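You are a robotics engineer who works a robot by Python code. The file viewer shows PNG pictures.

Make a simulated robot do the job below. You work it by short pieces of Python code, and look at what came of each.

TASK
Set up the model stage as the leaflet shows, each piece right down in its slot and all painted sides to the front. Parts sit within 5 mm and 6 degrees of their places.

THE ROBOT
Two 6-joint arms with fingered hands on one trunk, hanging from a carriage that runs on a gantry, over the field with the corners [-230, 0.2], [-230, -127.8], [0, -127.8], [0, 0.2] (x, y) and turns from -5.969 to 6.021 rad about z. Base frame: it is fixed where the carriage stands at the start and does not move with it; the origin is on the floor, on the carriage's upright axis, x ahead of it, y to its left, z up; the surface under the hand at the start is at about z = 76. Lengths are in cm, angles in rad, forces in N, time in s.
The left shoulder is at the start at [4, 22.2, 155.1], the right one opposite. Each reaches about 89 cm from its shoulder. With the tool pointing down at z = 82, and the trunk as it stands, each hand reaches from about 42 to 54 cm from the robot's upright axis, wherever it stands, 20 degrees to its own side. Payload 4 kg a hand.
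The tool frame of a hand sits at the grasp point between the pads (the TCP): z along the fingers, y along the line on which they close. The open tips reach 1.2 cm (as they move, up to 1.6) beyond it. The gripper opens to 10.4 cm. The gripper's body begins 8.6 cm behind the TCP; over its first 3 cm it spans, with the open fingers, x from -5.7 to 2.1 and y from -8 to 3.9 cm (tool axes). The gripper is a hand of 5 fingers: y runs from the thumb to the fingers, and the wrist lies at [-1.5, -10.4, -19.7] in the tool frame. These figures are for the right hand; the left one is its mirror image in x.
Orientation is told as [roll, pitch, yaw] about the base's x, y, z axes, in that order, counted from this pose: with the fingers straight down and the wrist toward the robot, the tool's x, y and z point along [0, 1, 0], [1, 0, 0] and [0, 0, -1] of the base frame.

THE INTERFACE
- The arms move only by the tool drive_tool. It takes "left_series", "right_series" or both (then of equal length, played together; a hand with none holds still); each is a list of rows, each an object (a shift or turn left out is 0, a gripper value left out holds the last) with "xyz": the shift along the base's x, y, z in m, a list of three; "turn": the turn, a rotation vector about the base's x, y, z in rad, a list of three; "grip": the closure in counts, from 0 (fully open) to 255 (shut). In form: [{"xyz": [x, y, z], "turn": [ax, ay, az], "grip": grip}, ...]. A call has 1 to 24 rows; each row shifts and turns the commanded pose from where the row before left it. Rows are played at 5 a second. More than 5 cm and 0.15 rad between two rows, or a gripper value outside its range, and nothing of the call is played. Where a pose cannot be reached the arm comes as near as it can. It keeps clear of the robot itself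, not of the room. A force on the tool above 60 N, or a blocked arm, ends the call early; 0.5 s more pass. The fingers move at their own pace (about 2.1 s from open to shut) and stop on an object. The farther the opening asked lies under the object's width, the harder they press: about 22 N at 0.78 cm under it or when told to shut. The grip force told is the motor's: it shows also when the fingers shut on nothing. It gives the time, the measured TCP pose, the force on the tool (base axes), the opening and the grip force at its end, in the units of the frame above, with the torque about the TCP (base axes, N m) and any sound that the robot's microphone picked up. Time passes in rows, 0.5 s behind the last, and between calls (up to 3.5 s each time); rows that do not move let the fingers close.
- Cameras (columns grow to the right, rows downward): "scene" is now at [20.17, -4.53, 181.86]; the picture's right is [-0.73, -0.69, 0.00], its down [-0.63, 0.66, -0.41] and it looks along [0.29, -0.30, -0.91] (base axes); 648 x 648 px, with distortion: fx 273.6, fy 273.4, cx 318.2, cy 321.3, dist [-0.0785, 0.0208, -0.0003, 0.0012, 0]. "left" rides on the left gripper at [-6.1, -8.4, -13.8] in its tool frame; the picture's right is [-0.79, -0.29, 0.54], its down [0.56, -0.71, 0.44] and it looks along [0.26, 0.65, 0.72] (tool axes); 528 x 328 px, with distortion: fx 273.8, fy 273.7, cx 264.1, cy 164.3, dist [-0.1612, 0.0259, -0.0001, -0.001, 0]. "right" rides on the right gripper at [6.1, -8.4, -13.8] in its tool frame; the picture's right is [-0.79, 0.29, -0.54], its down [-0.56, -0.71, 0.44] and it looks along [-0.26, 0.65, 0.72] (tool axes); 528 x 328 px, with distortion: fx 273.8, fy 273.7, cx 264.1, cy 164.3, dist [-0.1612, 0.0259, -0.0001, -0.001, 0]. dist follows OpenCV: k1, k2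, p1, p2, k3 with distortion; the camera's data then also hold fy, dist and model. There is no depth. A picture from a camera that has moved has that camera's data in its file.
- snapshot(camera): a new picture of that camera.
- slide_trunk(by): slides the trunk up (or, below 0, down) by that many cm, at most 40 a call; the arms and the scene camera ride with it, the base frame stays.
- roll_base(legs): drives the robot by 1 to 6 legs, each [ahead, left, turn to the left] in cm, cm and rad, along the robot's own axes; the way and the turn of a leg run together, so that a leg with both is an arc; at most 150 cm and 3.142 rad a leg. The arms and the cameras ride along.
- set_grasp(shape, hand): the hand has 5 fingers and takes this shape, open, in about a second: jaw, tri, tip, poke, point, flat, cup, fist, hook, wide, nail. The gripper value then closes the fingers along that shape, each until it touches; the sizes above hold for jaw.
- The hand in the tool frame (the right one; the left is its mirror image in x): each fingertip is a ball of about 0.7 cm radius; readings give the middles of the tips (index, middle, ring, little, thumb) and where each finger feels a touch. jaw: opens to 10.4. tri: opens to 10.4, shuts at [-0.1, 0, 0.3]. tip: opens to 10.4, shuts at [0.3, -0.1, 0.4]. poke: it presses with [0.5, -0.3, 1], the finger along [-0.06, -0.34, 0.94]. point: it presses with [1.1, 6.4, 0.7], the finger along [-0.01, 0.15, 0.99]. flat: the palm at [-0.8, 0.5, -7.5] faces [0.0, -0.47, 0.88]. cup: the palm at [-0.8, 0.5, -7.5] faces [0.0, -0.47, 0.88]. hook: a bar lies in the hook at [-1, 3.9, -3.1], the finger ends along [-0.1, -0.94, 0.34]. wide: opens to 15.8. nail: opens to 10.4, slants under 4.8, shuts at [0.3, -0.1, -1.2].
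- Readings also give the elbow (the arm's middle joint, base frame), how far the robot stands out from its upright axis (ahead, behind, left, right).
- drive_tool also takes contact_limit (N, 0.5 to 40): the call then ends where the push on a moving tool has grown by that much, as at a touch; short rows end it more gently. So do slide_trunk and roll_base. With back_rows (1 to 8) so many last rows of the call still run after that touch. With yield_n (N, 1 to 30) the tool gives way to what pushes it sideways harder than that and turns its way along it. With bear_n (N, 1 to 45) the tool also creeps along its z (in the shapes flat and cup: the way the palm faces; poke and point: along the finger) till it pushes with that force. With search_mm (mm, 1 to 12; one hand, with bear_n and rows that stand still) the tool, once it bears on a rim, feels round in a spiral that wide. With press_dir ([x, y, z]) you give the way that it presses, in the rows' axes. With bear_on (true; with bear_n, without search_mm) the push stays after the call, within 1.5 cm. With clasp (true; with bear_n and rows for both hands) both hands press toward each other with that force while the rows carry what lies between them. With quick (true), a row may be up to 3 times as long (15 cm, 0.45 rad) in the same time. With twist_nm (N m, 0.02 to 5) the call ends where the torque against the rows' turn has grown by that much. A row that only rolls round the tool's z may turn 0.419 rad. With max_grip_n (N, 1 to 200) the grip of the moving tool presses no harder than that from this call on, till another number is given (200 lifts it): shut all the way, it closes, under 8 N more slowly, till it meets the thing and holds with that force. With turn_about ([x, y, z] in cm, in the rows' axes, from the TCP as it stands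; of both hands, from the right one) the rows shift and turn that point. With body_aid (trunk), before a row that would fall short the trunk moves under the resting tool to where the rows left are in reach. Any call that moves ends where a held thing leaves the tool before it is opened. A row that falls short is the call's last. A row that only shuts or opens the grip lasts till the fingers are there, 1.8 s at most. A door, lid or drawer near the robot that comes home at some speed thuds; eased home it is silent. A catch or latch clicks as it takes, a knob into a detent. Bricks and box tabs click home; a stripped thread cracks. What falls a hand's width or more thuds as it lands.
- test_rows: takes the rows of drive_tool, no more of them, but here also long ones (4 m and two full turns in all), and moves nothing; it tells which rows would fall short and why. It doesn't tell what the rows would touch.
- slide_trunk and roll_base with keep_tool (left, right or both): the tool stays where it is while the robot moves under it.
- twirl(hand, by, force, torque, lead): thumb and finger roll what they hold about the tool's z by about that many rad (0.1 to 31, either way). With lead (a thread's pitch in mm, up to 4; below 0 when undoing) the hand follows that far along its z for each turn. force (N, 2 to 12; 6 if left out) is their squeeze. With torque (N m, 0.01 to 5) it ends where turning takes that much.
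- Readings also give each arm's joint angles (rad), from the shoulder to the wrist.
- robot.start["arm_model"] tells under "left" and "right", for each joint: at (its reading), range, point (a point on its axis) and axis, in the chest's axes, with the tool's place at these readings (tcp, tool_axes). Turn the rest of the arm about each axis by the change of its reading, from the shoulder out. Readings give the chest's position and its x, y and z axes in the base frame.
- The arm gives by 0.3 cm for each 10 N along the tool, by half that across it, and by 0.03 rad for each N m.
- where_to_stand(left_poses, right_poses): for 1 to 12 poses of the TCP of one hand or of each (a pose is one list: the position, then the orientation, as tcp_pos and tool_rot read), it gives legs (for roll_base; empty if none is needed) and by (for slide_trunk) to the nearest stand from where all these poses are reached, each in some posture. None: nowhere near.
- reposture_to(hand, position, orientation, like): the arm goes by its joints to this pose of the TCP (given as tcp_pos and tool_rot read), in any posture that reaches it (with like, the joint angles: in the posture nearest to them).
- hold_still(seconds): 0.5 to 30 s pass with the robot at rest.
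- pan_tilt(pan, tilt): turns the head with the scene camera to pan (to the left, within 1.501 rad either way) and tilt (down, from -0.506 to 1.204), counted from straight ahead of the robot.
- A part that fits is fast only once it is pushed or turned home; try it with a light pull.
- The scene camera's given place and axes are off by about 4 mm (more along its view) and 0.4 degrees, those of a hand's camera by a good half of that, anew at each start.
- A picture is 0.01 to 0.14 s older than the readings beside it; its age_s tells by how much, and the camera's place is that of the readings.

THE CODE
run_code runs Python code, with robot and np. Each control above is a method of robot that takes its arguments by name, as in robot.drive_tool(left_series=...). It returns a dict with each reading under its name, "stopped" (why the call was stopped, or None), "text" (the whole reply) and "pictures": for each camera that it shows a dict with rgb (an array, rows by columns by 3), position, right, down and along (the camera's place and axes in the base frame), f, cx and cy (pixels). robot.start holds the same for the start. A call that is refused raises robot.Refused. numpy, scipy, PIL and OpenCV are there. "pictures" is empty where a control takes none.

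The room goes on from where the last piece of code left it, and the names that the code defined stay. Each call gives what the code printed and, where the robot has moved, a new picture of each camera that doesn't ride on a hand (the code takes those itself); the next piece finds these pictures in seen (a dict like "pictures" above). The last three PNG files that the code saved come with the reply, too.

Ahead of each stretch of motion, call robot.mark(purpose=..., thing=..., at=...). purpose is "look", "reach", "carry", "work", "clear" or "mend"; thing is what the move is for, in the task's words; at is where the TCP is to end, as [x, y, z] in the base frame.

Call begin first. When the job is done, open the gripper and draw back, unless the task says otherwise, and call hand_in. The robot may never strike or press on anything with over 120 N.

Request:
begin()

```text
The code runs in /workdir/runs/start0.
t: 0.0
left_tcp_pos: [59.3, 42.33, 107.1]
left_tool_rot: [0.0, 0.002, 0.0]
left_ft_force: [0.3, 0.2, -0.2]
left_wrist_torque: [-0.02, 0.01, 0.03]
left_gripper_width: 10.39
left_gripper_force: 0.0
left_shape: jaw
left_fingertips: [[-1.12, 5.81, 0.18], [1.0, 5.86, 0.43], [3.12, 5.93, 0.06], [5.47, 5.52, -1.73], [0.01, -5.93, 0.18]]
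left_joint angles: [0.37, 0.351, 0.0, 1.312, 0.391, -1.054, -0.101]
left_elbow: [18.44, 33.97, 126.17]
right_tcp_pos: [32.18, -44.12, 107.8]
right_tool_rot: [-0.001, 0.001, -0.001]
right_ft_force: [0.1, -0.3, 0.0]
right_wrist_torque: [-0.04, -0.01, 0.0]
right_gripper_width: 10.35
right_gripper_force: 0.0
right_shape: jaw
right_fingertips: [[1.09, 5.82, 0.22], [-0.96, 5.82, 0.41], [-3.09, 5.88, 0.0], [-5.43, 5.48, -1.81], [-0.03, -5.91, 0.21]]
right_joint angles: [-0.796, 1.033, 0.0, 2.073, 0.204, -0.578, 0.859]
right_elbow: [-6.34, -51.89, 140.73]
trunk travel left (down, up): [-72.4, 7.6]
robot x, y, heading: [0.19, -0.4, 0.0]
stands out: [66.8, 13.9, 48.8, 59.8]
chest position: [-0.07, -0.2, 155.07]
chest axes: [[1.0, 0.0, 0.0], [0.0, 1.0, 0.0], [0.0, 0.0, 1.0]]
head pan, tilt: [-0.812, 1.143]
at 0 s; pictures: scene
```

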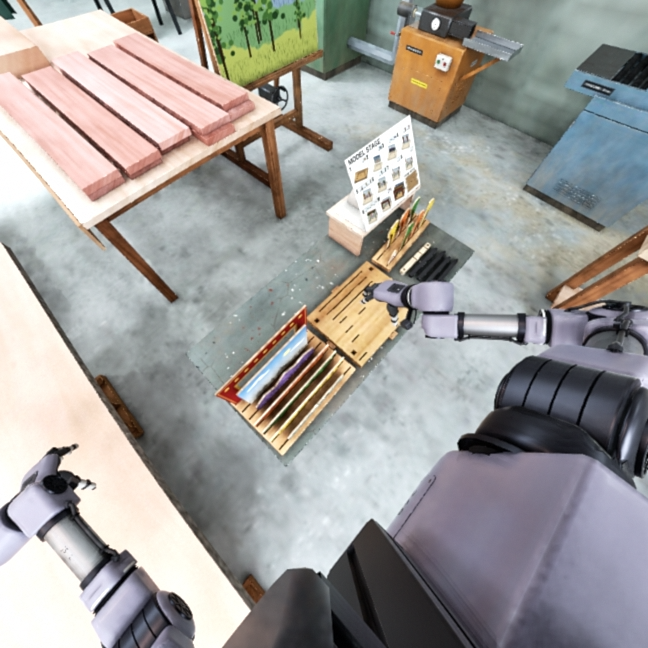

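```python
import numpy as np, cv2, json
from PIL import Image
print(robot.start.keys())
for k,v in robot.start.items():
    if k not in ('pictures','text'): print(k, v)
p=robot.start['pictures']
for k,v in p.items():
    print(k,{a:b for a,b in v.items() if a!='rgb'})
im=p['scene']['rgb']
Image.fromarray(im[100:480,180:490]).resize((1240,1520),Image.LANCZOS).save('a.png')
r=robot.snapshot(camera='right')
print(r.keys())
print(r['text'])
```

```text
dict_keys(['stopped', 'text', 't', 'left_tcp_pos', 'left_tool_rot', 'left_ft_force', 'left_wrist_torque', 'left_gripper_width', 'left_gripper_force', 'left_shape', 'left_fingertips', 'left_joint angles', 'left_elbow', 'right_tcp_pos', 'right_tool_rot', 'right_ft_force', 'right_wrist_torque', 'right_gripper_width', 'right_gripper_force', 'right_shape', 'right_fingertips', 'right_joint angles', 'right_elbow', 'trunk travel left (down, up)', 'robot x, y, heading', 'stands out', 'chest position', 'chest axes', 'head pan, tilt', 'pictures', 'arm_model'])
stopped None
t 0.0
left_tcp_pos [59.3, 42.33, 107.1]
left_tool_rot [0.0, 0.002, 0.0]
left_ft_force [0.3, 0.2, -0.2]
left_wrist_torque [-0.02, 0.01, 0.03]
left_gripper_width 10.39
left_gripper_force 0.0
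left_shape jaw
left_fingertips [[-1.12, 5.81, 0.18], [1.0, 5.86, 0.43], [3.12, 5.93, 0.06], [5.47, 5.52, -1.73], [0.01, -5.93, 0.18]]
left_joint angles [0.37, 0.351, 0.0, 1.312, 0.391, -1.054, -0.101]
left_elbow [18.44, 33.97, 126.17]
right_tcp_pos [32.18, -44.12, 107.8]
right_tool_rot [-0.001, 0.001, -0.001]
right_ft_force [0.1, -0.3, 0.0]
right_wrist_torque [-0.04, -0.01, 0.0]
right_gripper_width 10.35
right_gripper_force 0.0
right_shape jaw
right_fingertips [[1.09, 5.82, 0.22], [-0.96, 5.82, 0.41], [-3.09, 5.88, 0.0], [-5.43, 5.48, -1.81], [-0.03, -5.91, 0.21]]
right_joint angles [-0.796, 1.033, 0.0, 2.073, 0.204, -0.578, 0.859]
right_elbow [-6.34, -51.89, 140.73]
trunk travel left (down, up) [-72.4, 7.6]
robot x, y, heading [0.19, -0.4, 0.0]
stands out [66.8, 13.9, 48.8, 59.8]
chest position [-0.07, -0.2, 155.07]
chest axes [[1.0, 0.0, 0.0], [0.0, 1.0, 0.0], [0.0, 0.0, 1.0]]
head pan, tilt [-0.812, 1.143]
arm_model {'left': {'at': [0.37053, 0.35151, 0.0, 1.31266, 0.39078, -1.05435, -0.10123], 'range': [[-1.15192, 2.96706], [-0.40143, 2.56563], [0.0, 0.0], [0.03491, 2.51327], [-2.86234, 2.86234], [-2.00713, 2.00713], [-3.00197, 3.00197]], 'point': [[4.0, 15.24, 0.0], [4.0, 22.3, 0.0], [7.51, 25.85, -9.03], [18.52, 34.15, -29.02], [28.56, 36.02, -30.61], [48.81, 44.1, -28.33], [52.12, 44.1, -32.72]], 'axis': [[0.0, -1.0, 0.0], [0.9322, 0.0, 0.362], [0.0, 0.0, 0.0], [0.1246, -0.9389, -0.3209], [-0.9881, -0.0879, -0.1266], [0.0807, -0.9949, 0.0608], [-0.602, -0.0001, 0.7985]], 'slides': [False, False, False, False, False, False, False], 'tcp': [59.26, 42.6, -48.05], 'tool_axes': [[0.0, 1.0, 0.0001], [1.0, 0.0, 0.0002], [0.0002, 0.0001, -1.0]]}, 'right': {'at': [-0.79674, 1.03271, 0.0, 2.07293, 0.20333, -0.57735, 0.858], 'range': [[-1.15192, 2.96706], [-0.40143, 2.56563],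 [0.0, 0.0], [0.03491, 2.51327], [-2.86234, 2.86234], [-2.00713, 2.00713], [-3.00197, 3.00197]], 'point': [[4.0, -15.23, 0.0], [4.0, -22.3, 0.0], [0.22, -31.16, -3.7], [-6.49, -51.85, -14.49], [1.35, -50.04, -20.97], [21.71, -45.46, -27.67], [25.02, -45.45, -32.06]], 'axis': [[0.0, -1.0, 0.0], [-0.6991, 0.0, 0.715], [0.0, 0.0, 0.0], [0.614, -0.5124, 0.6003], [0.7891, 0.4133, -0.4544], [0.6044, -0.6539, 0.455], [0.6017, 0.0004, -0.7987]], 'slides': [False, False, False, False, False, False, False], 'tcp': [32.15, -43.95, -47.39], 'tool_axes': [[-0.0003, 1.0, 0.0003], [1.0, 0.0003, -0.0001], [-0.0001, 0.0003, -1.0]]}}
scene {'position': array([ 20.17,  -4.53, 181.86]), 'right': array([-0.7254, -0.6883,  0.    ]), 'down': array([-0.6262,  0.66  , -0.415 ]), 'along': array([ 0.2856, -0.3011, -0.9098]), 'f': 273.6, 'cx': 318.2, 'cy': 321.3, 'fy': 273.4, 'dist': array([-0.0785,  0.0208, -0.0003,  0.0012,  0.    ]), 'model': 'radial', 'age_s': 0.103}
right {'position': array([ 23.82, -37.84, 121.55]), 'right': array([ 0.2887, -0.789 ,  0.5424]), 'down': array([-0.7046, -0.5586, -0.4376]), 'along': array([ 0.6482, -0.2558, -0.7172]), 'f': 273.8, 'cx': 264.1, 'cy': 164.3, 'fy': 273.7, 'dist': array([-1.612e-01,  2.590e-02, -1.000e-04, -1.000e-03,  0.000e+00]), 'model': 'radial', 'age_s': 0.098}
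left {'position': array([ 50.81,  36.36, 120.8 ]), 'right': array([-0.2895, -0.7886, -0.5426]), 'down': array([-0.7058,  0.5587, -0.4354]), 'along': array([ 0.6465,  0.2569, -0.7183]), 'f': 273.8, 'cx': 264.1, 'cy': 164.3, 'fy': 273.7, 'dist': array([-1.612e-01,  2.590e-02, -1.000e-04, -1.000e-03,  0.000e+00]), 'model': 'radial', 'age_s': 0.104}
dict_keys(['stopped', 'text', 'taken', 'pictures'])
taken
at 0 s; pictures: a.png
```

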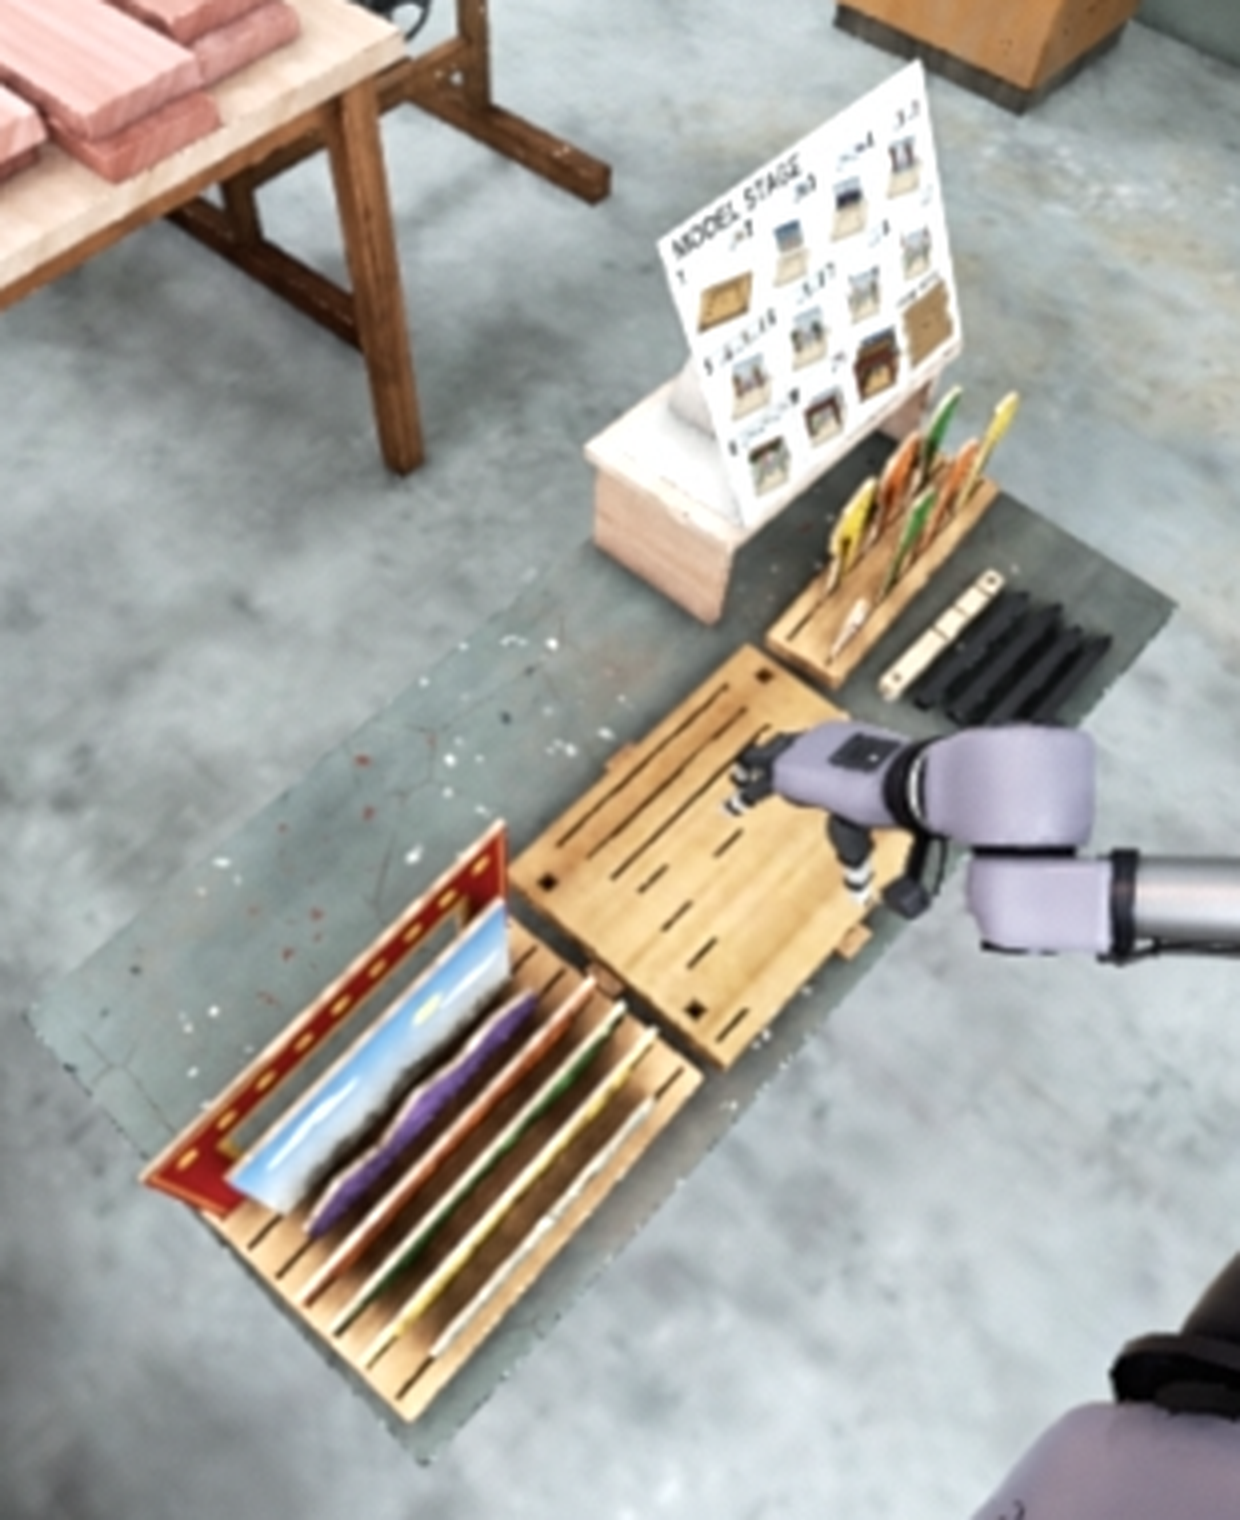

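```python
print(r['pictures'].keys())
def up(im,s=3): return Image.fromarray(im).resize((int(im.shape[1]*s),int(im.shape[0]*s)),Image.BICUBIC)
up(r['pictures']['right']['rgb']).save('a.png')
up(p['left']['rgb'],2).save('b.png')
```

```text
dict_keys(['right'])
at 0 s; pictures: a.png, b.png
```

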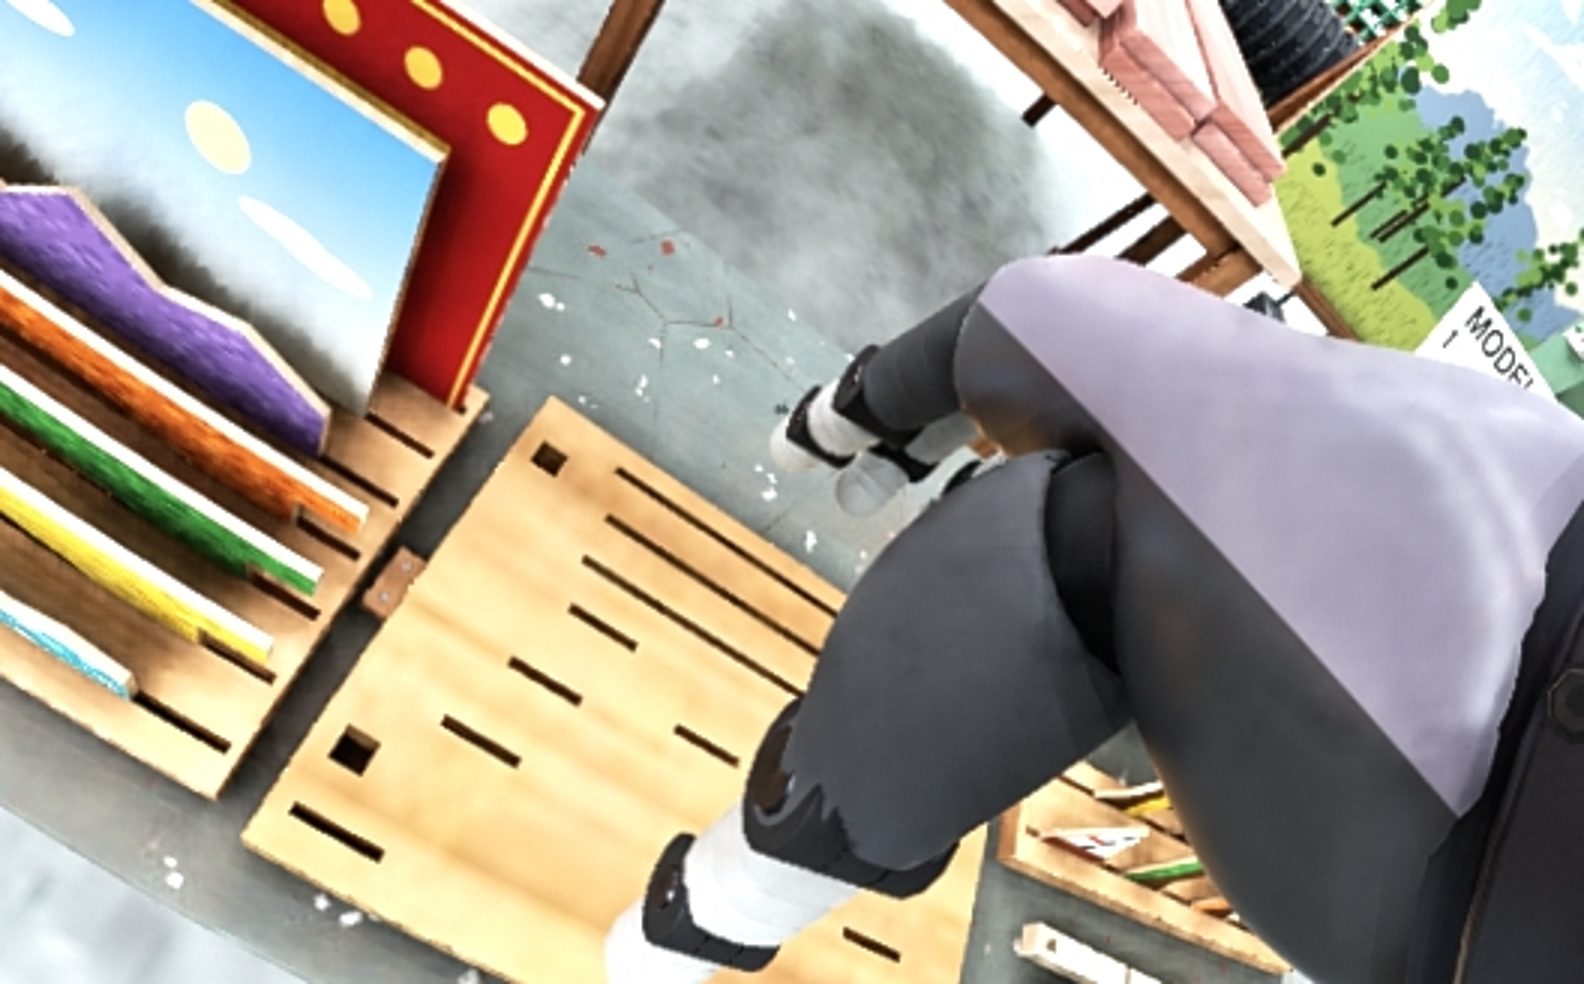

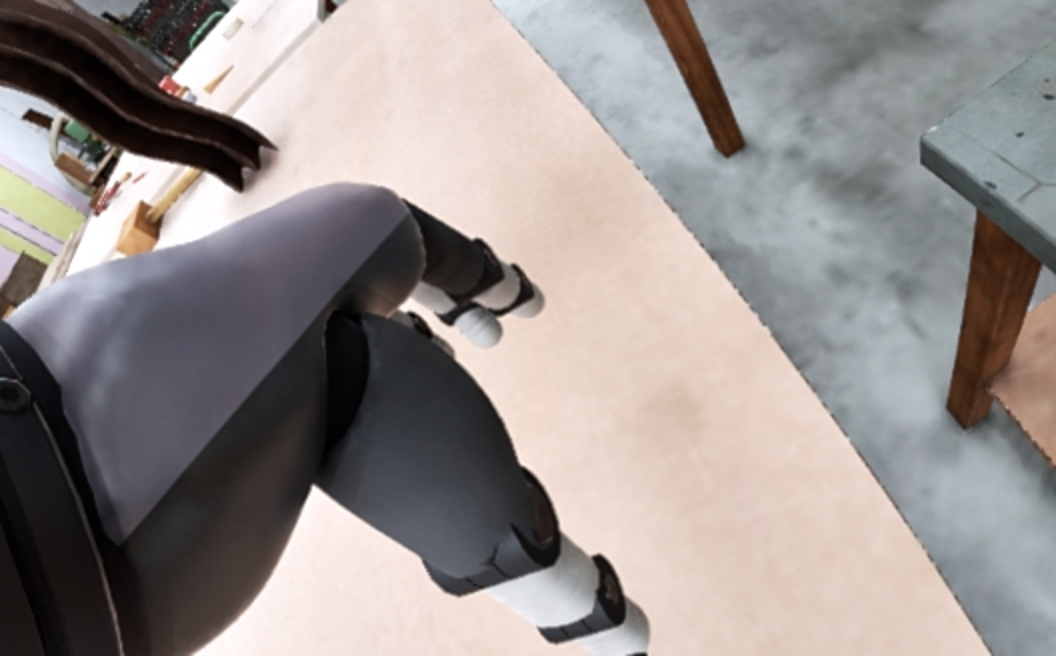

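```python
import pickle, os
def K_(c): return np.array([[c['f'],0,c['cx']],[0,c.get('fy',c['f']),c['cy']],[0,0,1.]])
def R_(c):
    R=np.array([c['right'],c['down'],c['along']],float)
    U,_,Vt=np.linalg.svd(R); return U@Vt
def ray(c,uv):
    uv=np.array(uv,float).reshape(-1,1,2)
    n=cv2.undistortPointsIter(uv,K_(c),np.array(c['dist'],float),None,None,(cv2.TERM_CRITERIA_COUNT|cv2.TERM_CRITERIA_EPS,100,1e-9)).reshape(-1,2)
    d=np.c_[n,np.ones(len(n))]@R_(c)
    return d/np.linalg.norm(d,axis=1,keepdims=True)
def onplane(c,uv,val,ax=2):
    d=ray(c,uv); o=np.array(c['position'],float)
    t=(val-o[ax])/d[:,ax]
    return (o+d*t[:,None]).squeeze()
def proj(c,P):
    P=np.array(P,float).reshape(-1,3)
    q=(P-np.array(c['position']))@R_(c).T
    uv,_=cv2.projectPoints(q,np.zeros(3),np.zeros(3),K_(c),np.array(c['dist'],float))
    uv=uv.reshape(-1,2)
    bad=(q[:,2]<0.1)|(np.hypot(q[:,0],q[:,1])/np.maximum(q[:,2],1e-6)>2.2)
    uv[bad]=-1e4
    return uv.squeeze()
def tri(obs):
    A=np.zeros((3,3));b=np.zeros(3)
    for c,uv in obs:
        d=ray(c,uv)[0];M=np.eye(3)-np.outer(d,d);A+=M;b+=M@np.array(c['position'])
    X=np.linalg.solve(A,b)
    return X,[np.round(proj(c,X)-np.array(uv),1) for c,uv in obs]
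def rect(c,O,U,V,w,h,s):
    # image of plane: pixel (i,j) -> O+U*i/s+V*j/s
    i,j=np.meshgrid(np.arange(int(w*s)),np.arange(int(h*s)))
    P=np.array(O,float)+(i.reshape(-1,1)/s)*np.array(U,float)+(j.reshape(-1,1)/s)*np.array(V,float)
    uv=proj(c,P).astype(np.float32).reshape(i.shape+(2,))
    return cv2.remap(c['rgb'],uv[...,0],uv[...,1],cv2.INTER_CUBIC)
def top(c,z,x0,x1,y0,y1,s=15,grid=5):
    # picture up=+x, left=+y
    im=rect(c,[x1,y1,z],[0,-1,0],[-1,0,0],y1-y0,x1-x0,s).copy()
    if grid:
        for x in np.arange(np.ceil(x0/grid)*grid,x1,grid):
            v=int((x1-x)*s); cv2.line(im,(0,v),(14,v),(255,0,0),1); cv2.putText(im,'%g'%x,(16,v+4),0,0.45,(255,0,0),1)
        for y in np.arange(np.ceil(y0/grid)*grid,y1,grid):
            u=int((y1-y)*s); cv2.line(im,(u,0),(u,14),(255,0,0),1); cv2.putText(im,'%g'%y,(u-12,28),0,0.45,(255,0,0),1)
        for x in np.arange(np.ceil(x0/grid)*grid,x1,grid):
            for y in np.arange(np.ceil(y0/grid)*grid,y1,grid):
                cv2.circle(im,(int((y1-y)*s),int((x1-x)*s)),1,(255,0,0),-1)
    return im
def save(im,n): Image.fromarray(im).save(n)
S0=p['scene'];R0=r['pictures']['right']
def sa(u,v): return (180+(u+.5)/4-.5,100+(v+.5)/4-.5)
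def ra(u,v): return ((u+.5)/3-.5,(v+.5)/3-.5)
for a,b in [((547,881),(548,459)),((696,1010),(354,750)),((724,1066),(243,843)),((412,1420),None),((700,1075),(216,798)),((500,820),(603,102)),((505,903),(448,152)),((657,243),(1477,283))]:
    if b: print(tri([(S0,sa(*a)),(R0,ra(*b))]))
save(top(S0,78,10,90,-110,25,10),'a.png')
save(top(R0,78,15,70,-70,0,18),'b.png')
```

```text
(array([ 52.78178501, -37.81535711,  79.94107742]), [array([-0. ,  1.2]), array([ 2.7, -0.7])])
(array([ 32.59116646, -37.61000901,  81.39022949]), [array([0.4, 0.6]), array([ 1.5, -1.5])])
(array([ 27.0783964 , -35.65139891,  80.2143402 ]), [array([0.7, 0.6]), array([ 1.5, -2.3])])
(array([ 28.2061581 , -33.59778971,  79.50111495]), [array([0.7, 0.7]), array([ 1.7, -2.4])])
(array([ 52.09303269, -31.64384288, 102.73894882]), [array([-0.2,  1.2]), array([ 3.5, -0.2])])
(array([ 47.95322002, -27.92241378,  99.3704255 ]), [array([0. , 0.2]), array([ 0.5, -0.1])])
(array([ 77.11966937, -77.85189183, 118.71888703]), [array([-0.1,  0. ]), array([0.1, 0.1])])
at 0 s; pictures: a.png, b.png
```

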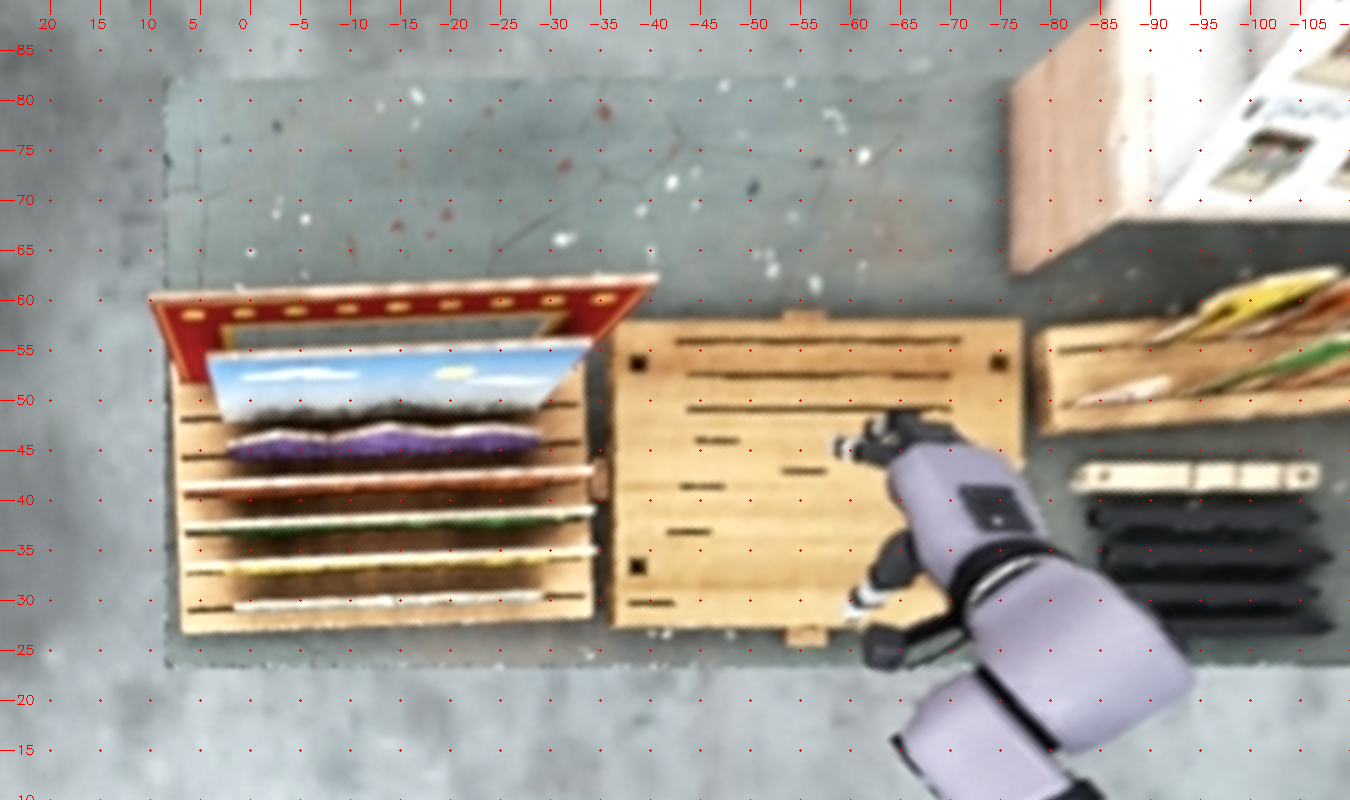

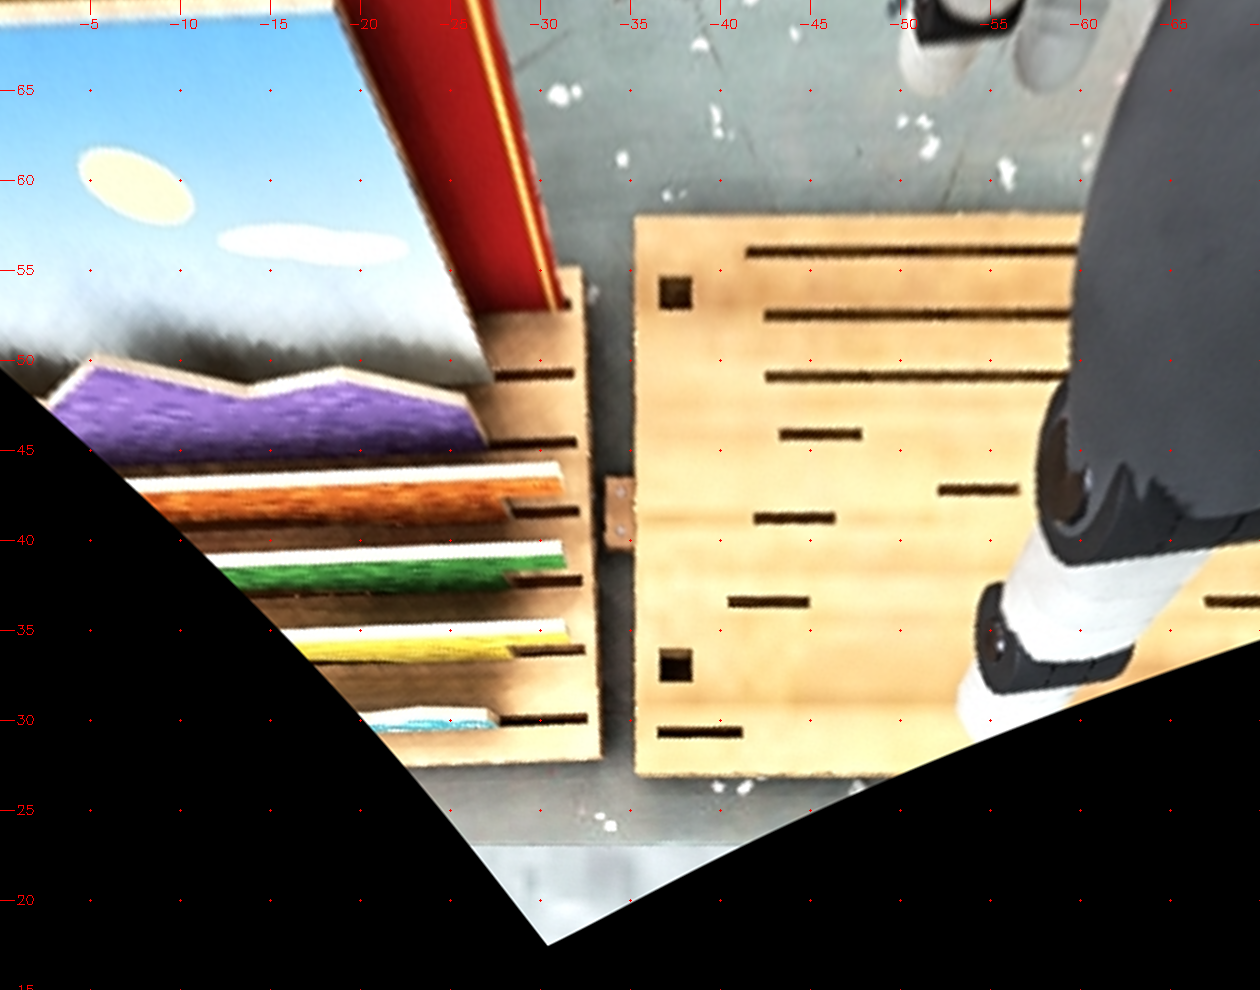

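```python
TL=np.array([77.1,-77.85,118.7])
TR=onplane(S0,sa(918,60),118.7); print(TR)
for z in (88,89,90,91,92):
    print(z,onplane(S0,sa(746,530),z),onplane(S0,sa(961,350),z))
print(onplane(S0,sa(712,622),76),onplane(S0,sa(596,543),76))
print(onplane(S0,sa(1175,603),76),onplane(S0,sa(420,1468),76),onplane(S0,sa(22,1010),76))
save(top(S0,78,15,90,-135,-65,16),'b.png')
```

```text
[  77.73091686 -120.04373115  118.7       ]
88 [ 64.32414881 -82.24781128  88.        ] [  63.67177418 -124.61750524   88.        ]
89 [ 63.85372319 -81.41979284  89.        ] [  63.20829906 -123.33807305   89.        ]
90 [ 63.38329757 -80.59177439  90.        ] [  62.74482395 -122.05864086   90.        ]
91 [ 62.91287195 -79.76375595  91.        ] [  62.28134884 -120.77920868   91.        ]
92 [ 62.44244633 -78.9357375   92.        ] [  61.81787372 -119.49977649   92.        ]
[ 63.7543352  -78.00974055  76.        ] [ 82.20370961 -77.47637474  76.        ]
[  24.14213556 -120.81749005   76.        ] [23.54770863  8.96986702 76.        ] [83.61007164  8.38661892 76.        ]
at 0 s; pictures: b.png
```

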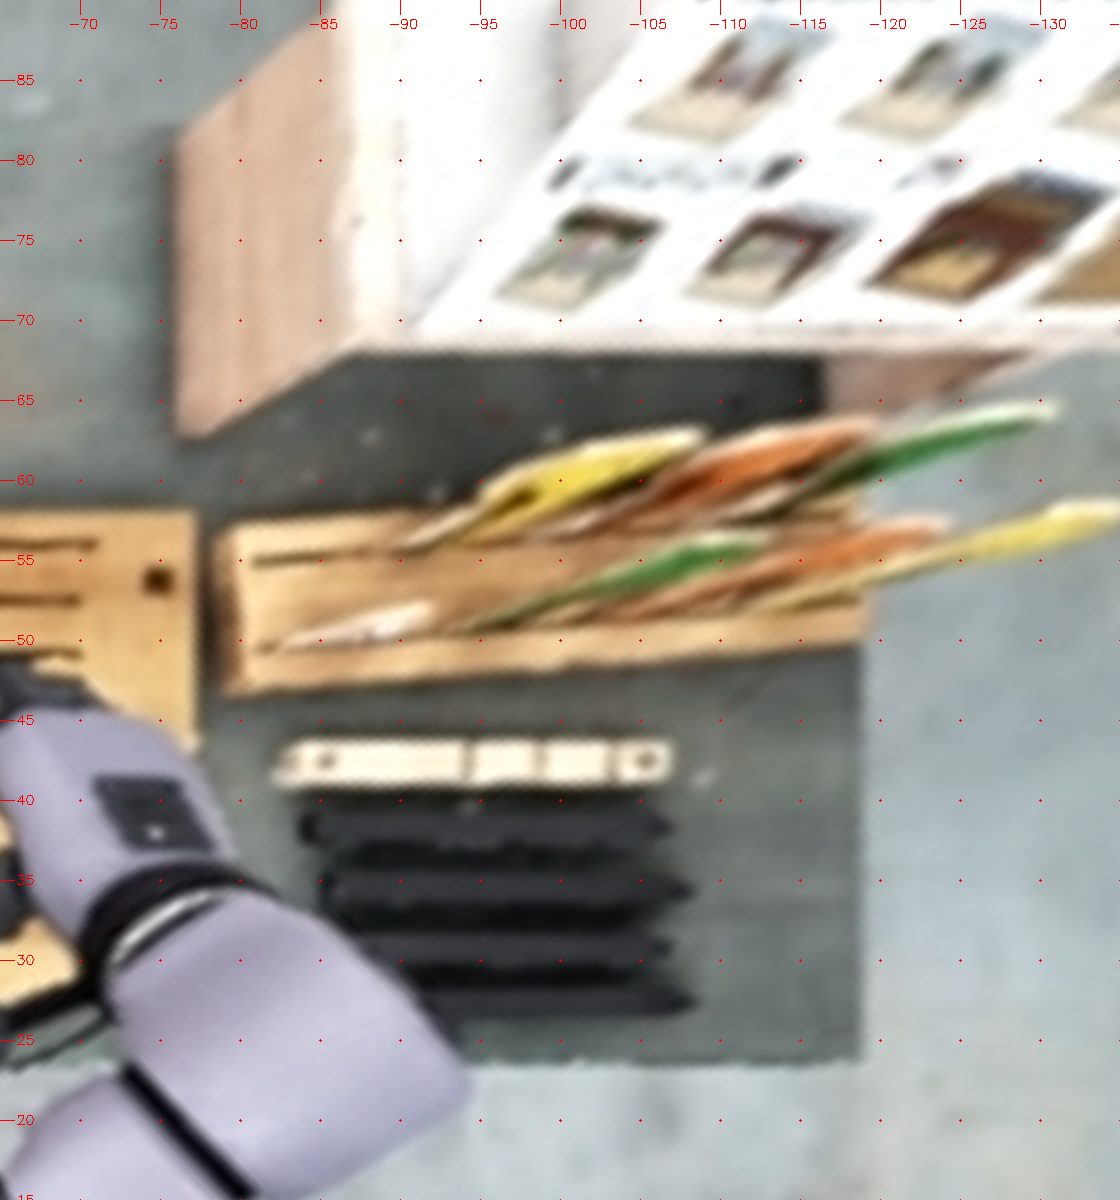

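```python
from scipy.spatial.transform import Rotation as Rot, Slerp
from scipy.optimize import least_squares
AM=robot.start['arm_model']
T0=np.array([[0,1,0],[1,0,0],[0,0,-1.]]).T  # columns: tool axes in base
def rpy2R(rpy): return Rot.from_euler('xyz',rpy).as_matrix()@T0
def R2rpy(R): return Rot.from_matrix(R@T0.T).as_euler('xyz')
JI=[0,1,3,4,5,6]
def rv(ax,a):
    ax=np.array(ax,float);ax/=np.linalg.norm(ax)
    Kx=np.array([[0,-ax[2],ax[1]],[ax[2],0,-ax[0]],[-ax[1],ax[0],0]])
    return np.eye(3)+np.sin(a)*Kx+(1-np.cos(a))*Kx@Kx
def fk(h,q,pts=False):
    m=AM[h];R=np.eye(3);t=np.zeros(3);P=[];A=[]
    for i in JI:
        pt=np.array(m['point'][i]);Ri=rv(m['axis'][i],q[i]-m['at'][i])
        P.append(R@pt+t);A.append(R@np.array(m['axis'][i]))
        t=t+R@(pt-Ri@pt);R=R@Ri
    pos=R@np.array(m['tcp'])+t;Rt=R@np.array(m['tool_axes']).T
    return (pos,Rt,np.array(P),np.array(A)) if pts else (pos,Rt)
def ik(h,pos,R,q0,it=60):
    m=AM[h];q=np.array(q0,float);lo=np.array(m['range'])[:,0];hi=np.array(m['range'])[:,1]
    for k in range(it):
        p_,R2,P,A=fk(h,q,True)
        e=np.r_[pos-p_,30*Rot.from_matrix(R@R2.T).as_rotvec()]
        if np.linalg.norm(e)<0.01:break
        J=np.vstack([np.cross(A,p_-P).T,30*A.T])
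        dq=np.linalg.solve(J.T@J+1.0*np.eye(6),J.T@e)
        dq*=min(1,0.3/np.abs(dq).max())
        q[JI]+=dq;q=np.clip(q,lo,hi)
    marg=np.min(np.minimum(q-lo,hi-q)[JI])
    return q,np.linalg.norm(e),marg
QN={h:np.array(AM[h]['at']) for h in AM}
for cz in (155,145,135):
  for z in (84,100,112,125):
    print('chest',cz,'z',z)
    for y in (10,0,-10,-22,-35,-45):
        s=''
        for x in range(24,76,4):
            q,e,mg=ik('right',np.array([x,y,z-cz]),T0,[0.2,0.4,0,1.4,0.3,-1,0])
            s+=(' %4.2f'%mg if e<0.1 else '   --')
        print('%4d'%y,s)
print('    ',''.join('%5d'%x for x in range(24,76,4)))
```

```text
chest 155 z 84
  10    --   --   --   --   --   --   --   --   --   --   --   --   --
   0    --   --   --   --   -- 0.03 0.07   --   --   --   --   --   --
 -10  0.05 0.05 0.06 0.07 0.09 0.12 0.14 0.19   --   --   --   --   --
 -22  0.28 0.28 0.29 0.29 0.30 0.31 0.31 0.32   --   --   --   --   --
 -35  0.60 0.59 0.58 0.58 0.57 0.55 0.54 0.54   --   --   --   --   --
 -45  0.68 0.78 0.80 0.78 0.76 0.74 0.57   --   --   --   --   --   --
chest 155 z 100
  10    --   --   --   --   --   --   --   --   --   --   --   --   --
   0    --   --   --   --   --   --   --   --   --   --   --   --   --
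 -10    --   --   --   --   --   --   --   -- 0.04 0.07 0.11 0.14   --
 -22  0.15 0.17 0.18 0.20 0.22 0.24 0.26 0.27 0.29 0.30 0.31 0.32   --
 -35  0.37 0.46 0.51 0.58 0.67 0.65 0.63 0.60 0.58 0.56 0.54 0.40   --
 -45  0.27 0.41 0.56 0.71 0.79 0.89 0.87 0.82 0.78 0.74 0.55   --   --
chest 155 z 112
  10    --   --   --   --   --   --   --   --   --   --   --   --   --
   0    --   --   --   --   --   --   --   --   --   --   --   --   --
 -10    --   --   --   --   --   --   --   --   --   -- 0.04 0.08 0.12
 -22    --   -- 0.04 0.09 0.13 0.17 0.20 0.23 0.25 0.27 0.29 0.30 0.31
 -35    -- 0.11 0.15 0.22 0.32 0.43 0.55 0.67 0.64 0.60 0.58 0.56 0.54
 -45    --   --   --   -- 0.46 0.55 0.67 0.80 0.83 0.83 0.77 0.73   --
chest 155 z 125
  10    --   --   --   --   --   --   --   --   --   --   --   --   --
   0    --   --   --   --   --   --   --   --   --   --   --   --   --
 -10    --   --   --   --   --   --   --   --   --   --   -- 0.03 0.08
 -22    --   --   --   -- 0.03 0.09 0.14 0.18 0.22 0.25 0.27 0.29 0.30
 -35    --   --   --   -- 0.04 0.17 0.31 0.33 0.36 0.41 0.48 0.57 0.56
 -45    --   --   --   --   --   -- 0.43 0.58 0.53 0.53 0.57 0.65 0.72
chest 145 z 84
  10    --   --   --   --   --   --   --   --   --   --   --   --   --
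   0    --   --   --   --   --   --   --   --   -- 0.01   --   --   --
 -10    --   --   --   --   --   -- 0.02 0.06 0.09 0.12 0.16   --   --
 -22  0.21 0.22 0.23 0.24 0.26 0.27 0.28 0.29 0.30 0.31 0.32   --   --
 -35  0.46 0.58 0.66 0.65 0.63 0.61 0.59 0.57 0.56 0.54 0.29   --   --
 -45  0.43 0.56 0.68 0.81 0.88 0.84 0.80 0.76 0.73 0.44   --   --   --
chest 145 z 100
  10    --   --   --   --   --   --   --   --   --   --   --   --   --
   0    --   --   --   --   --   --   --   --   --   --   --   --   --
 -10    --   --   --   --   --   --   --   --   -- 0.00 0.05 0.09 0.13
 -22    -- 0.03 0.07 0.11 0.15 0.18 0.21 0.24 0.26 0.27 0.29 0.30 0.32
 -35  0.14 0.16 0.21 0.28 0.37 0.48 0.60 0.66 0.63 0.60 0.57 0.55 0.53
 -45    --   --   -- 0.44 0.50 0.60 0.72 0.85 0.87 0.81 0.76 0.72   --
chest 145 z 112
  10    --   --   --   --   --   --   --   --   --   --   --   --   --
   0    --   --   --   --   --   --   --   --   --   --   --   --   --
 -10    --   --   --   --   --   --   --   --   --   --   -- 0.04 0.09
 -22    --   --   --   -- 0.05 0.11 0.15 0.19 0.22 0.25 0.27 0.29 0.30
 -35    --   --   --   -- 0.10 0.22 0.35 0.41 0.44 0.49 0.56 0.57 0.55
 -45    --   --   --   --   --   -- 0.47 0.62 0.60 0.60 0.64 0.72 0.72
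chest 145 z 125
  10    --   --   --   --   --   --   --   --   --   --   --   --   --
   0    --   --   --   --   --   --   --   --   --   --   --   --   --
 -10    --   --   --   --   --   --   --   --   --   --   -- 0.02 0.07
 -22    --   --   --   --   --   --   --   -- 0.06 0.15 0.24 0.28 0.30
 -35    --   --   --   --   -- 0.07 0.05 0.05 0.10 0.17 0.26 0.36 0.49
 -45    --   --   --   --   --   -- 0.35 0.38 0.29 0.30 0.35 0.45 0.58
chest 135 z 84
  10    --   --   --   --   --   --   --   --   --   --   --   --   --
   0    --   --   --   --   --   --   --   --   --   --   -- 0.00   --
 -10    --   --   --   --   --   --   --   -- 0.00 0.05 0.08 0.12   --
 -22  0.10 0.12 0.14 0.17 0.20 0.22 0.24 0.26 0.27 0.29 0.30 0.31 0.31
 -35  0.30 0.33 0.38 0.45 0.54 0.64 0.65 0.62 0.60 0.57 0.56 0.54   --
 -45  0.05 0.27 0.47 0.59 0.66 0.76 0.88 0.87 0.81 0.77 0.73   --   --
chest 135 z 100
  10    --   --   --   --   --   --   --   --   --   --   --   --   --
   0    --   --   --   --   --   --   --   --   --   --   --   --   --
 -10    --   --   --   --   --   --   --   --   --   --   -- 0.05 0.09
 -22    --   --   -- 0.00 0.06 0.12 0.16 0.20 0.23 0.25 0.27 0.29 0.30
 -35    --   --   -- 0.04 0.13 0.25 0.39 0.47 0.49 0.54 0.60 0.57 0.55
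 -45    --   --   --   --   -- 0.39 0.51 0.65 0.64 0.65 0.69 0.76 0.69
chest 135 z 112
  10    --   --   --   --   --   --   --   --   --   --   --   --   --
   0    --   --   --   --   --   --   --   --   --   --   --   --   --
 -10    --   --   --   --   --   --   --   --   --   --   -- 0.02 0.07
 -22    --   --   --   --   --   -- 0.00 0.07 0.14 0.22 0.26 0.28 0.30
 -35    --   --   --   --   -- 0.09 0.13 0.13 0.17 0.24 0.32 0.42 0.54
 -45    --   --   --   --   --   -- 0.37 0.45 0.37 0.37 0.42 0.50 0.64
chest 135 z 125
  10    --   --   --   --   --   --   --   --   --   --   --   --   --
   0    --   --   --   --   --   --   --   --   --   --   --   --   --
 -10    --   --   --   --   --   --   --   --   --   --   -- 0.03 0.08
 -22    --   --   --   --   --   --   --   --   --   -- 0.06 0.18 0.30
 -35    --   --   --   --   --   --   --   --   --   -- 0.08 0.20 0.35
 -45    --   --   --   --   --   -- 0.31 0.09 0.05 0.09 0.18 0.29 0.46
        24   28   32   36   40   44   48   52   56   60   64   68   72
at 0 s; pictures: none, as the robot has not moved
```

```python
print(onplane(S0,(548,300),0),onplane(S0,(640,235),70),onplane(S0,(525,187),0),onplane(S0,(600,230),0))
CAMT={'right':(np.array([6.1,-8.4,-13.8]),None),'left':(np.array([-6.1,-8.4,-13.8]),None)}
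for h,c in (('right',p['right']),('left',p['left'])):
    Rt=rpy2R(robot.start[h+'_tool_rot'])
    CAMT[h]=(Rt.T@(c['position']-np.array(robot.start[h+'_tcp_pos'])), R_(c)@Rt)
    print(CAMT[h])
def cam_for(h,pos,R):
    c=dict(p[h]);c.pop('rgb');c['position']=np.array(pos)+R@CAMT[h][0];M=CAMT[h][1]@R.T
    c['right'],c['down'],c['along']=M;return c
def tool_for(h,cpos,M):
    R=np.array(M).T@CAMT[h][1];return np.array(cpos)-R@CAMT[h][0],R
LC=np.array([[77.1,-77.9,118.7],[77.7,-120,118.7],[62,-120,92],[62.4,-78.5,92]])
for roll in (0,0.25,0.5):
  M=np.array([[0,-1,0],[-0.49,0,-0.872],[0.872,0,-0.49]])
  M=rv([0,0,1],roll)@M
  for cy in (-102,-123):
    pos,R=tool_for('right',[46,cy,118.8],M)
    for by in (-60,-70,-78):
        q,e,mg=ik('right',pos-np.array([0,by,155]),R,QN['right'])
        print(roll,cy,by,pos.round(1),R2rpy(R).round(2),q.round(2),round(e,2),round(mg,2))
    print(proj(cam_for('right',pos,R),LC).round(0).tolist())
```

```text
[ -42.44955214 -203.92090092    0.        ] [ -40.64527146 -207.2558494    70.        ] [  28.66740495 -316.07921754    0.        ] [ -48.77672536 -313.32656275    0.        ]
(array([  6.2578921 ,  -8.38002163, -13.74789162]), array([[-0.78924335,  0.28893924, -0.54185704],
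       [-0.5588815 , -0.70360651,  0.43885003],
       [-0.25445315,  0.64919334,  0.71679956]]))
(array([ -5.97      ,  -8.517383  , -13.68299261]), array([[-0.7885504 , -0.28840133,  0.54315094],
       [ 0.55873304, -0.70496763,  0.43685013],
       [ 0.25691567,  0.64795472,  0.71704185]]))
0 -102 -60 [  58.9 -101.9  107.4] [ 0.7  -0.3  -0.31] [ 0.17  0.56  0.    1.3   1.37 -0.55 -0.19] 0.0 0.96
0 -102 -70 [  58.9 -101.9  107.4] [ 0.7  -0.3  -0.31] [ 0.1   0.34  0.    1.5   0.91 -0.55  0.1 ] 0.0 0.74
0 -102 -78 [  58.9 -101.9  107.4] [ 0.7  -0.3  -0.31] [ 0.09  0.13  0.    1.56  0.63 -0.58  0.19] 0.0 0.53
[[56.0, 34.0], [423.0, 28.0], [426.0, 304.0], [62.0, 296.0]]
0 -123 -60 [  58.9 -122.9  107.4] [ 0.7  -0.3  -0.31] [ 0.55  0.75  0.    0.56  1.92 -0.97 -0.81] 8.93 0.52
0 -123 -70 [  58.9 -122.9  107.4] [ 0.7  -0.3  -0.31] [ 0.47  0.69  0.    0.72  1.82 -0.78 -0.73] 0.0 0.68
0 -123 -78 [  58.9 -122.9  107.4] [ 0.7  -0.3  -0.31] [ 0.22  0.61  0.    1.2   1.52 -0.58 -0.32] 0.01 1.01
[[-79.0, 49.0], [236.0, 19.0], [235.0, 313.0], [-71.0, 279.0]]
0.25 -102 -60 [  59.  -102.8  107.4] [ 0.47 -0.35 -0.11] [ 0.2   0.56  0.    1.31  1.26 -0.63 -0.32] 0.0 0.97
0.25 -102 -70 [  59.  -102.8  107.4] [ 0.47 -0.35 -0.11] [ 0.13  0.35  0.    1.51  0.85 -0.64 -0.07] 0.0 0.75
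0.25 -102 -78 [  59.  -102.8  107.4] [ 0.47 -0.35 -0.11] [ 0.12  0.14  0.    1.58  0.58 -0.68  0.  ] 0.0 0.54
[[95.0, -14.0], [452.0, 71.0], [386.0, 340.0], [35.0, 242.0]]
0.25 -123 -60 [  59.  -123.8  107.4] [ 0.47 -0.35 -0.11] [ 0.62  0.75  0.    0.52  1.78 -1.01 -1.  ] 9.1 0.49
0.25 -123 -70 [  59.  -123.8  107.4] [ 0.47 -0.35 -0.11] [ 0.49  0.69  0.    0.75  1.68 -0.81 -0.84] 0.0 0.71
0.25 -123 -78 [  59.  -123.8  107.4] [ 0.47 -0.35 -0.11] [ 0.25  0.61  0.    1.21  1.39 -0.65 -0.44] 0.01 1.01
[[-40.0, -32.0], [273.0, 17.0], [199.0, 301.0], [-89.0, 193.0]]
0.5 -102 -60 [  59.1 -103.7  107.7] [ 0.24 -0.35  0.09] [ 0.23  0.56  0.    1.32  1.13 -0.71 -0.45] 0.0 0.96
0.5 -102 -70 [  59.1 -103.7  107.7] [ 0.24 -0.35  0.09] [ 0.17  0.34  0.    1.52  0.76 -0.74 -0.23] 0.0 0.75
0.5 -102 -78 [  59.1 -103.7  107.7] [ 0.24 -0.35  0.09] [ 0.15  0.14  0.    1.59  0.52 -0.78 -0.18] 0.0 0.54
[[144.0, -50.0], [469.0, 121.0], [339.0, 365.0], [23.0, 183.0]]
0.5 -123 -60 [  59.1 -124.7  107.7] [ 0.24 -0.35  0.09] [ 0.67  0.74  0.    0.51  1.64 -1.03 -1.16] 8.43 0.48
0.5 -123 -70 [  59.1 -124.7  107.7] [ 0.24 -0.35  0.09] [ 0.49  0.69  0.    0.82  1.53 -0.83 -0.93] 0.01 0.78
0.5 -123 -78 [  59.1 -124.7  107.7] [ 0.24 -0.35  0.09] [ 0.27  0.61  0.    1.23  1.25 -0.72 -0.56] 0.0 1.01
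[[18.0, -100.0], [309.0, 23.0], [167.0, 281.0], [-86.0, 105.0]]
at 0 s; pictures: none, as the robot has not moved
```

```python
last=robot.start
LOG=[]
def brief(r):
    s='t %.1f stopped=%s base %s chest %s\n'%(r['t'],r['stopped'],r['robot x, y, heading'],r['chest position'])
    for h in ('left','right'):
        s+=' %s pos %s rot %s F %s T %s w %s gf %s\n'%(h,r[h+'_tcp_pos'],r[h+'_tool_rot'],r[h+'_ft_force'],r[h+'_wrist_torque'],r[h+'_gripper_width'],r[h+'_gripper_force'])
    for k in r:
        if k not in robot.start and k!='pictures': s+='  %s: %s\n'%(k,r[k])
    print(s,end='')
def upd(r,show=True):
    global last
    last=r;LOG.append({k:v for k,v in r.items() if k!='pictures'})
    if show: brief(r)
    return r
PICS={}
def snap(cam,name):
    c=robot.snapshot(camera=cam)['pictures'][cam];c=dict(c)
    c['state']={k:v for k,v in last.items() if k not in('pictures','arm_model','text')}
    c['cam']=cam;PICS[name]=c;return c
robot.mark(purpose='look',thing='leaflet',at=[32,-114,108])
upd(robot.roll_base(legs=[[0,-70,0]]))
upd(robot.pan_tilt(pan=0,tilt=1.15))
print(last['text'])
S1=snap('scene','S1');R1=snap('right','R1');L1=snap('left','L1')
up(R1['rgb']).save('a.png');up(L1['rgb']).save('b.png');up(S1['rgb'][120:480,90:560],3.4).save('c.png')
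```

```text
t 3.9 stopped=None base [-0.02, -70.49, 0.0] chest [-0.26, -70.5, 155.18]
 left pos [59.19, -28.29, 107.0] rot [0.0, 0.0, -0.005] F [0.2, -0.1, 1.3] T [-0.02, -0.03, 0.02] w 10.39 gf 0.1
 right pos [31.7, -114.7, 107.61] rot [0.002, 0.001, -0.006] F [-0.3, 0.8, 0.5] T [-0.03, 0.0, -0.01] w 10.38 gf 0.1
t 5.5 stopped=None base [-0.02, -70.51, 0.0] chest [-0.26, -70.54, 155.18]
 left pos [59.3, -28.45, 107.03] rot [0.0, 0.0, -0.005] F [-0.9, -0.4, 0.4] T [-0.01, -0.01, -0.01] w 10.39 gf 0.2
 right pos [31.69, -114.81, 107.78] rot [0.0, 0.001, -0.006] F [0.3, -0.1, -0.9] T [-0.02, 0.0, -0.02] w 10.38 gf 0.0
t: 5.5
left_tcp_pos: [59.3, -28.45, 107.03]
left_tool_rot: [0.0, 0.0, -0.005]
left_ft_force: [-0.9, -0.4, 0.4]
left_wrist_torque: [-0.01, -0.01, -0.01]
left_gripper_width: 10.39
left_gripper_force: 0.2
left_shape: jaw
left_fingertips: [[-1.12, 5.81, 0.18], [1.0, 5.86, 0.43], [3.12, 5.93, 0.06], [5.47, 5.52, -1.73], [0.01, -5.93, 0.18]]
left_joint angles: [0.37, 0.351, 0.0, 1.312, 0.391, -1.054, -0.101]
left_elbow: [18.47, -36.51, 126.03]
right_tcp_pos: [31.69, -114.81, 107.78]
right_tool_rot: [0.0, 0.001, -0.006]
right_ft_force: [0.3, -0.1, -0.9]
right_wrist_torque: [-0.02, 0.0, -0.02]
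right_gripper_width: 10.38
right_gripper_force: 0.0
right_shape: jaw
right_fingertips: [[1.09, 5.82, 0.22], [-0.96, 5.82, 0.41], [-3.09, 5.88, 0.0], [-5.43, 5.48, -1.81], [-0.03, -5.91, 0.21]]
right_joint angles: [-0.796, 1.033, 0.0, 2.073, 0.204, -0.578, 0.859]
right_elbow: [-7.29, -122.42, 140.28]
trunk travel left (down, up): [-72.4, 7.6]
robot x, y, heading: [-0.02, -70.51, 0.0]
stands out: [66.8, 13.9, 48.8, 59.8]
chest position: [-0.26, -70.54, 155.18]
chest axes: [[1.0, -0.0059, 0.0], [0.0059, 1.0, 0.0], [0.0, 0.0, 1.0]]
head pan, tilt: [-0.002, 1.152]
at 5 s; pictures: scene, a.png, b.png, c.png
```

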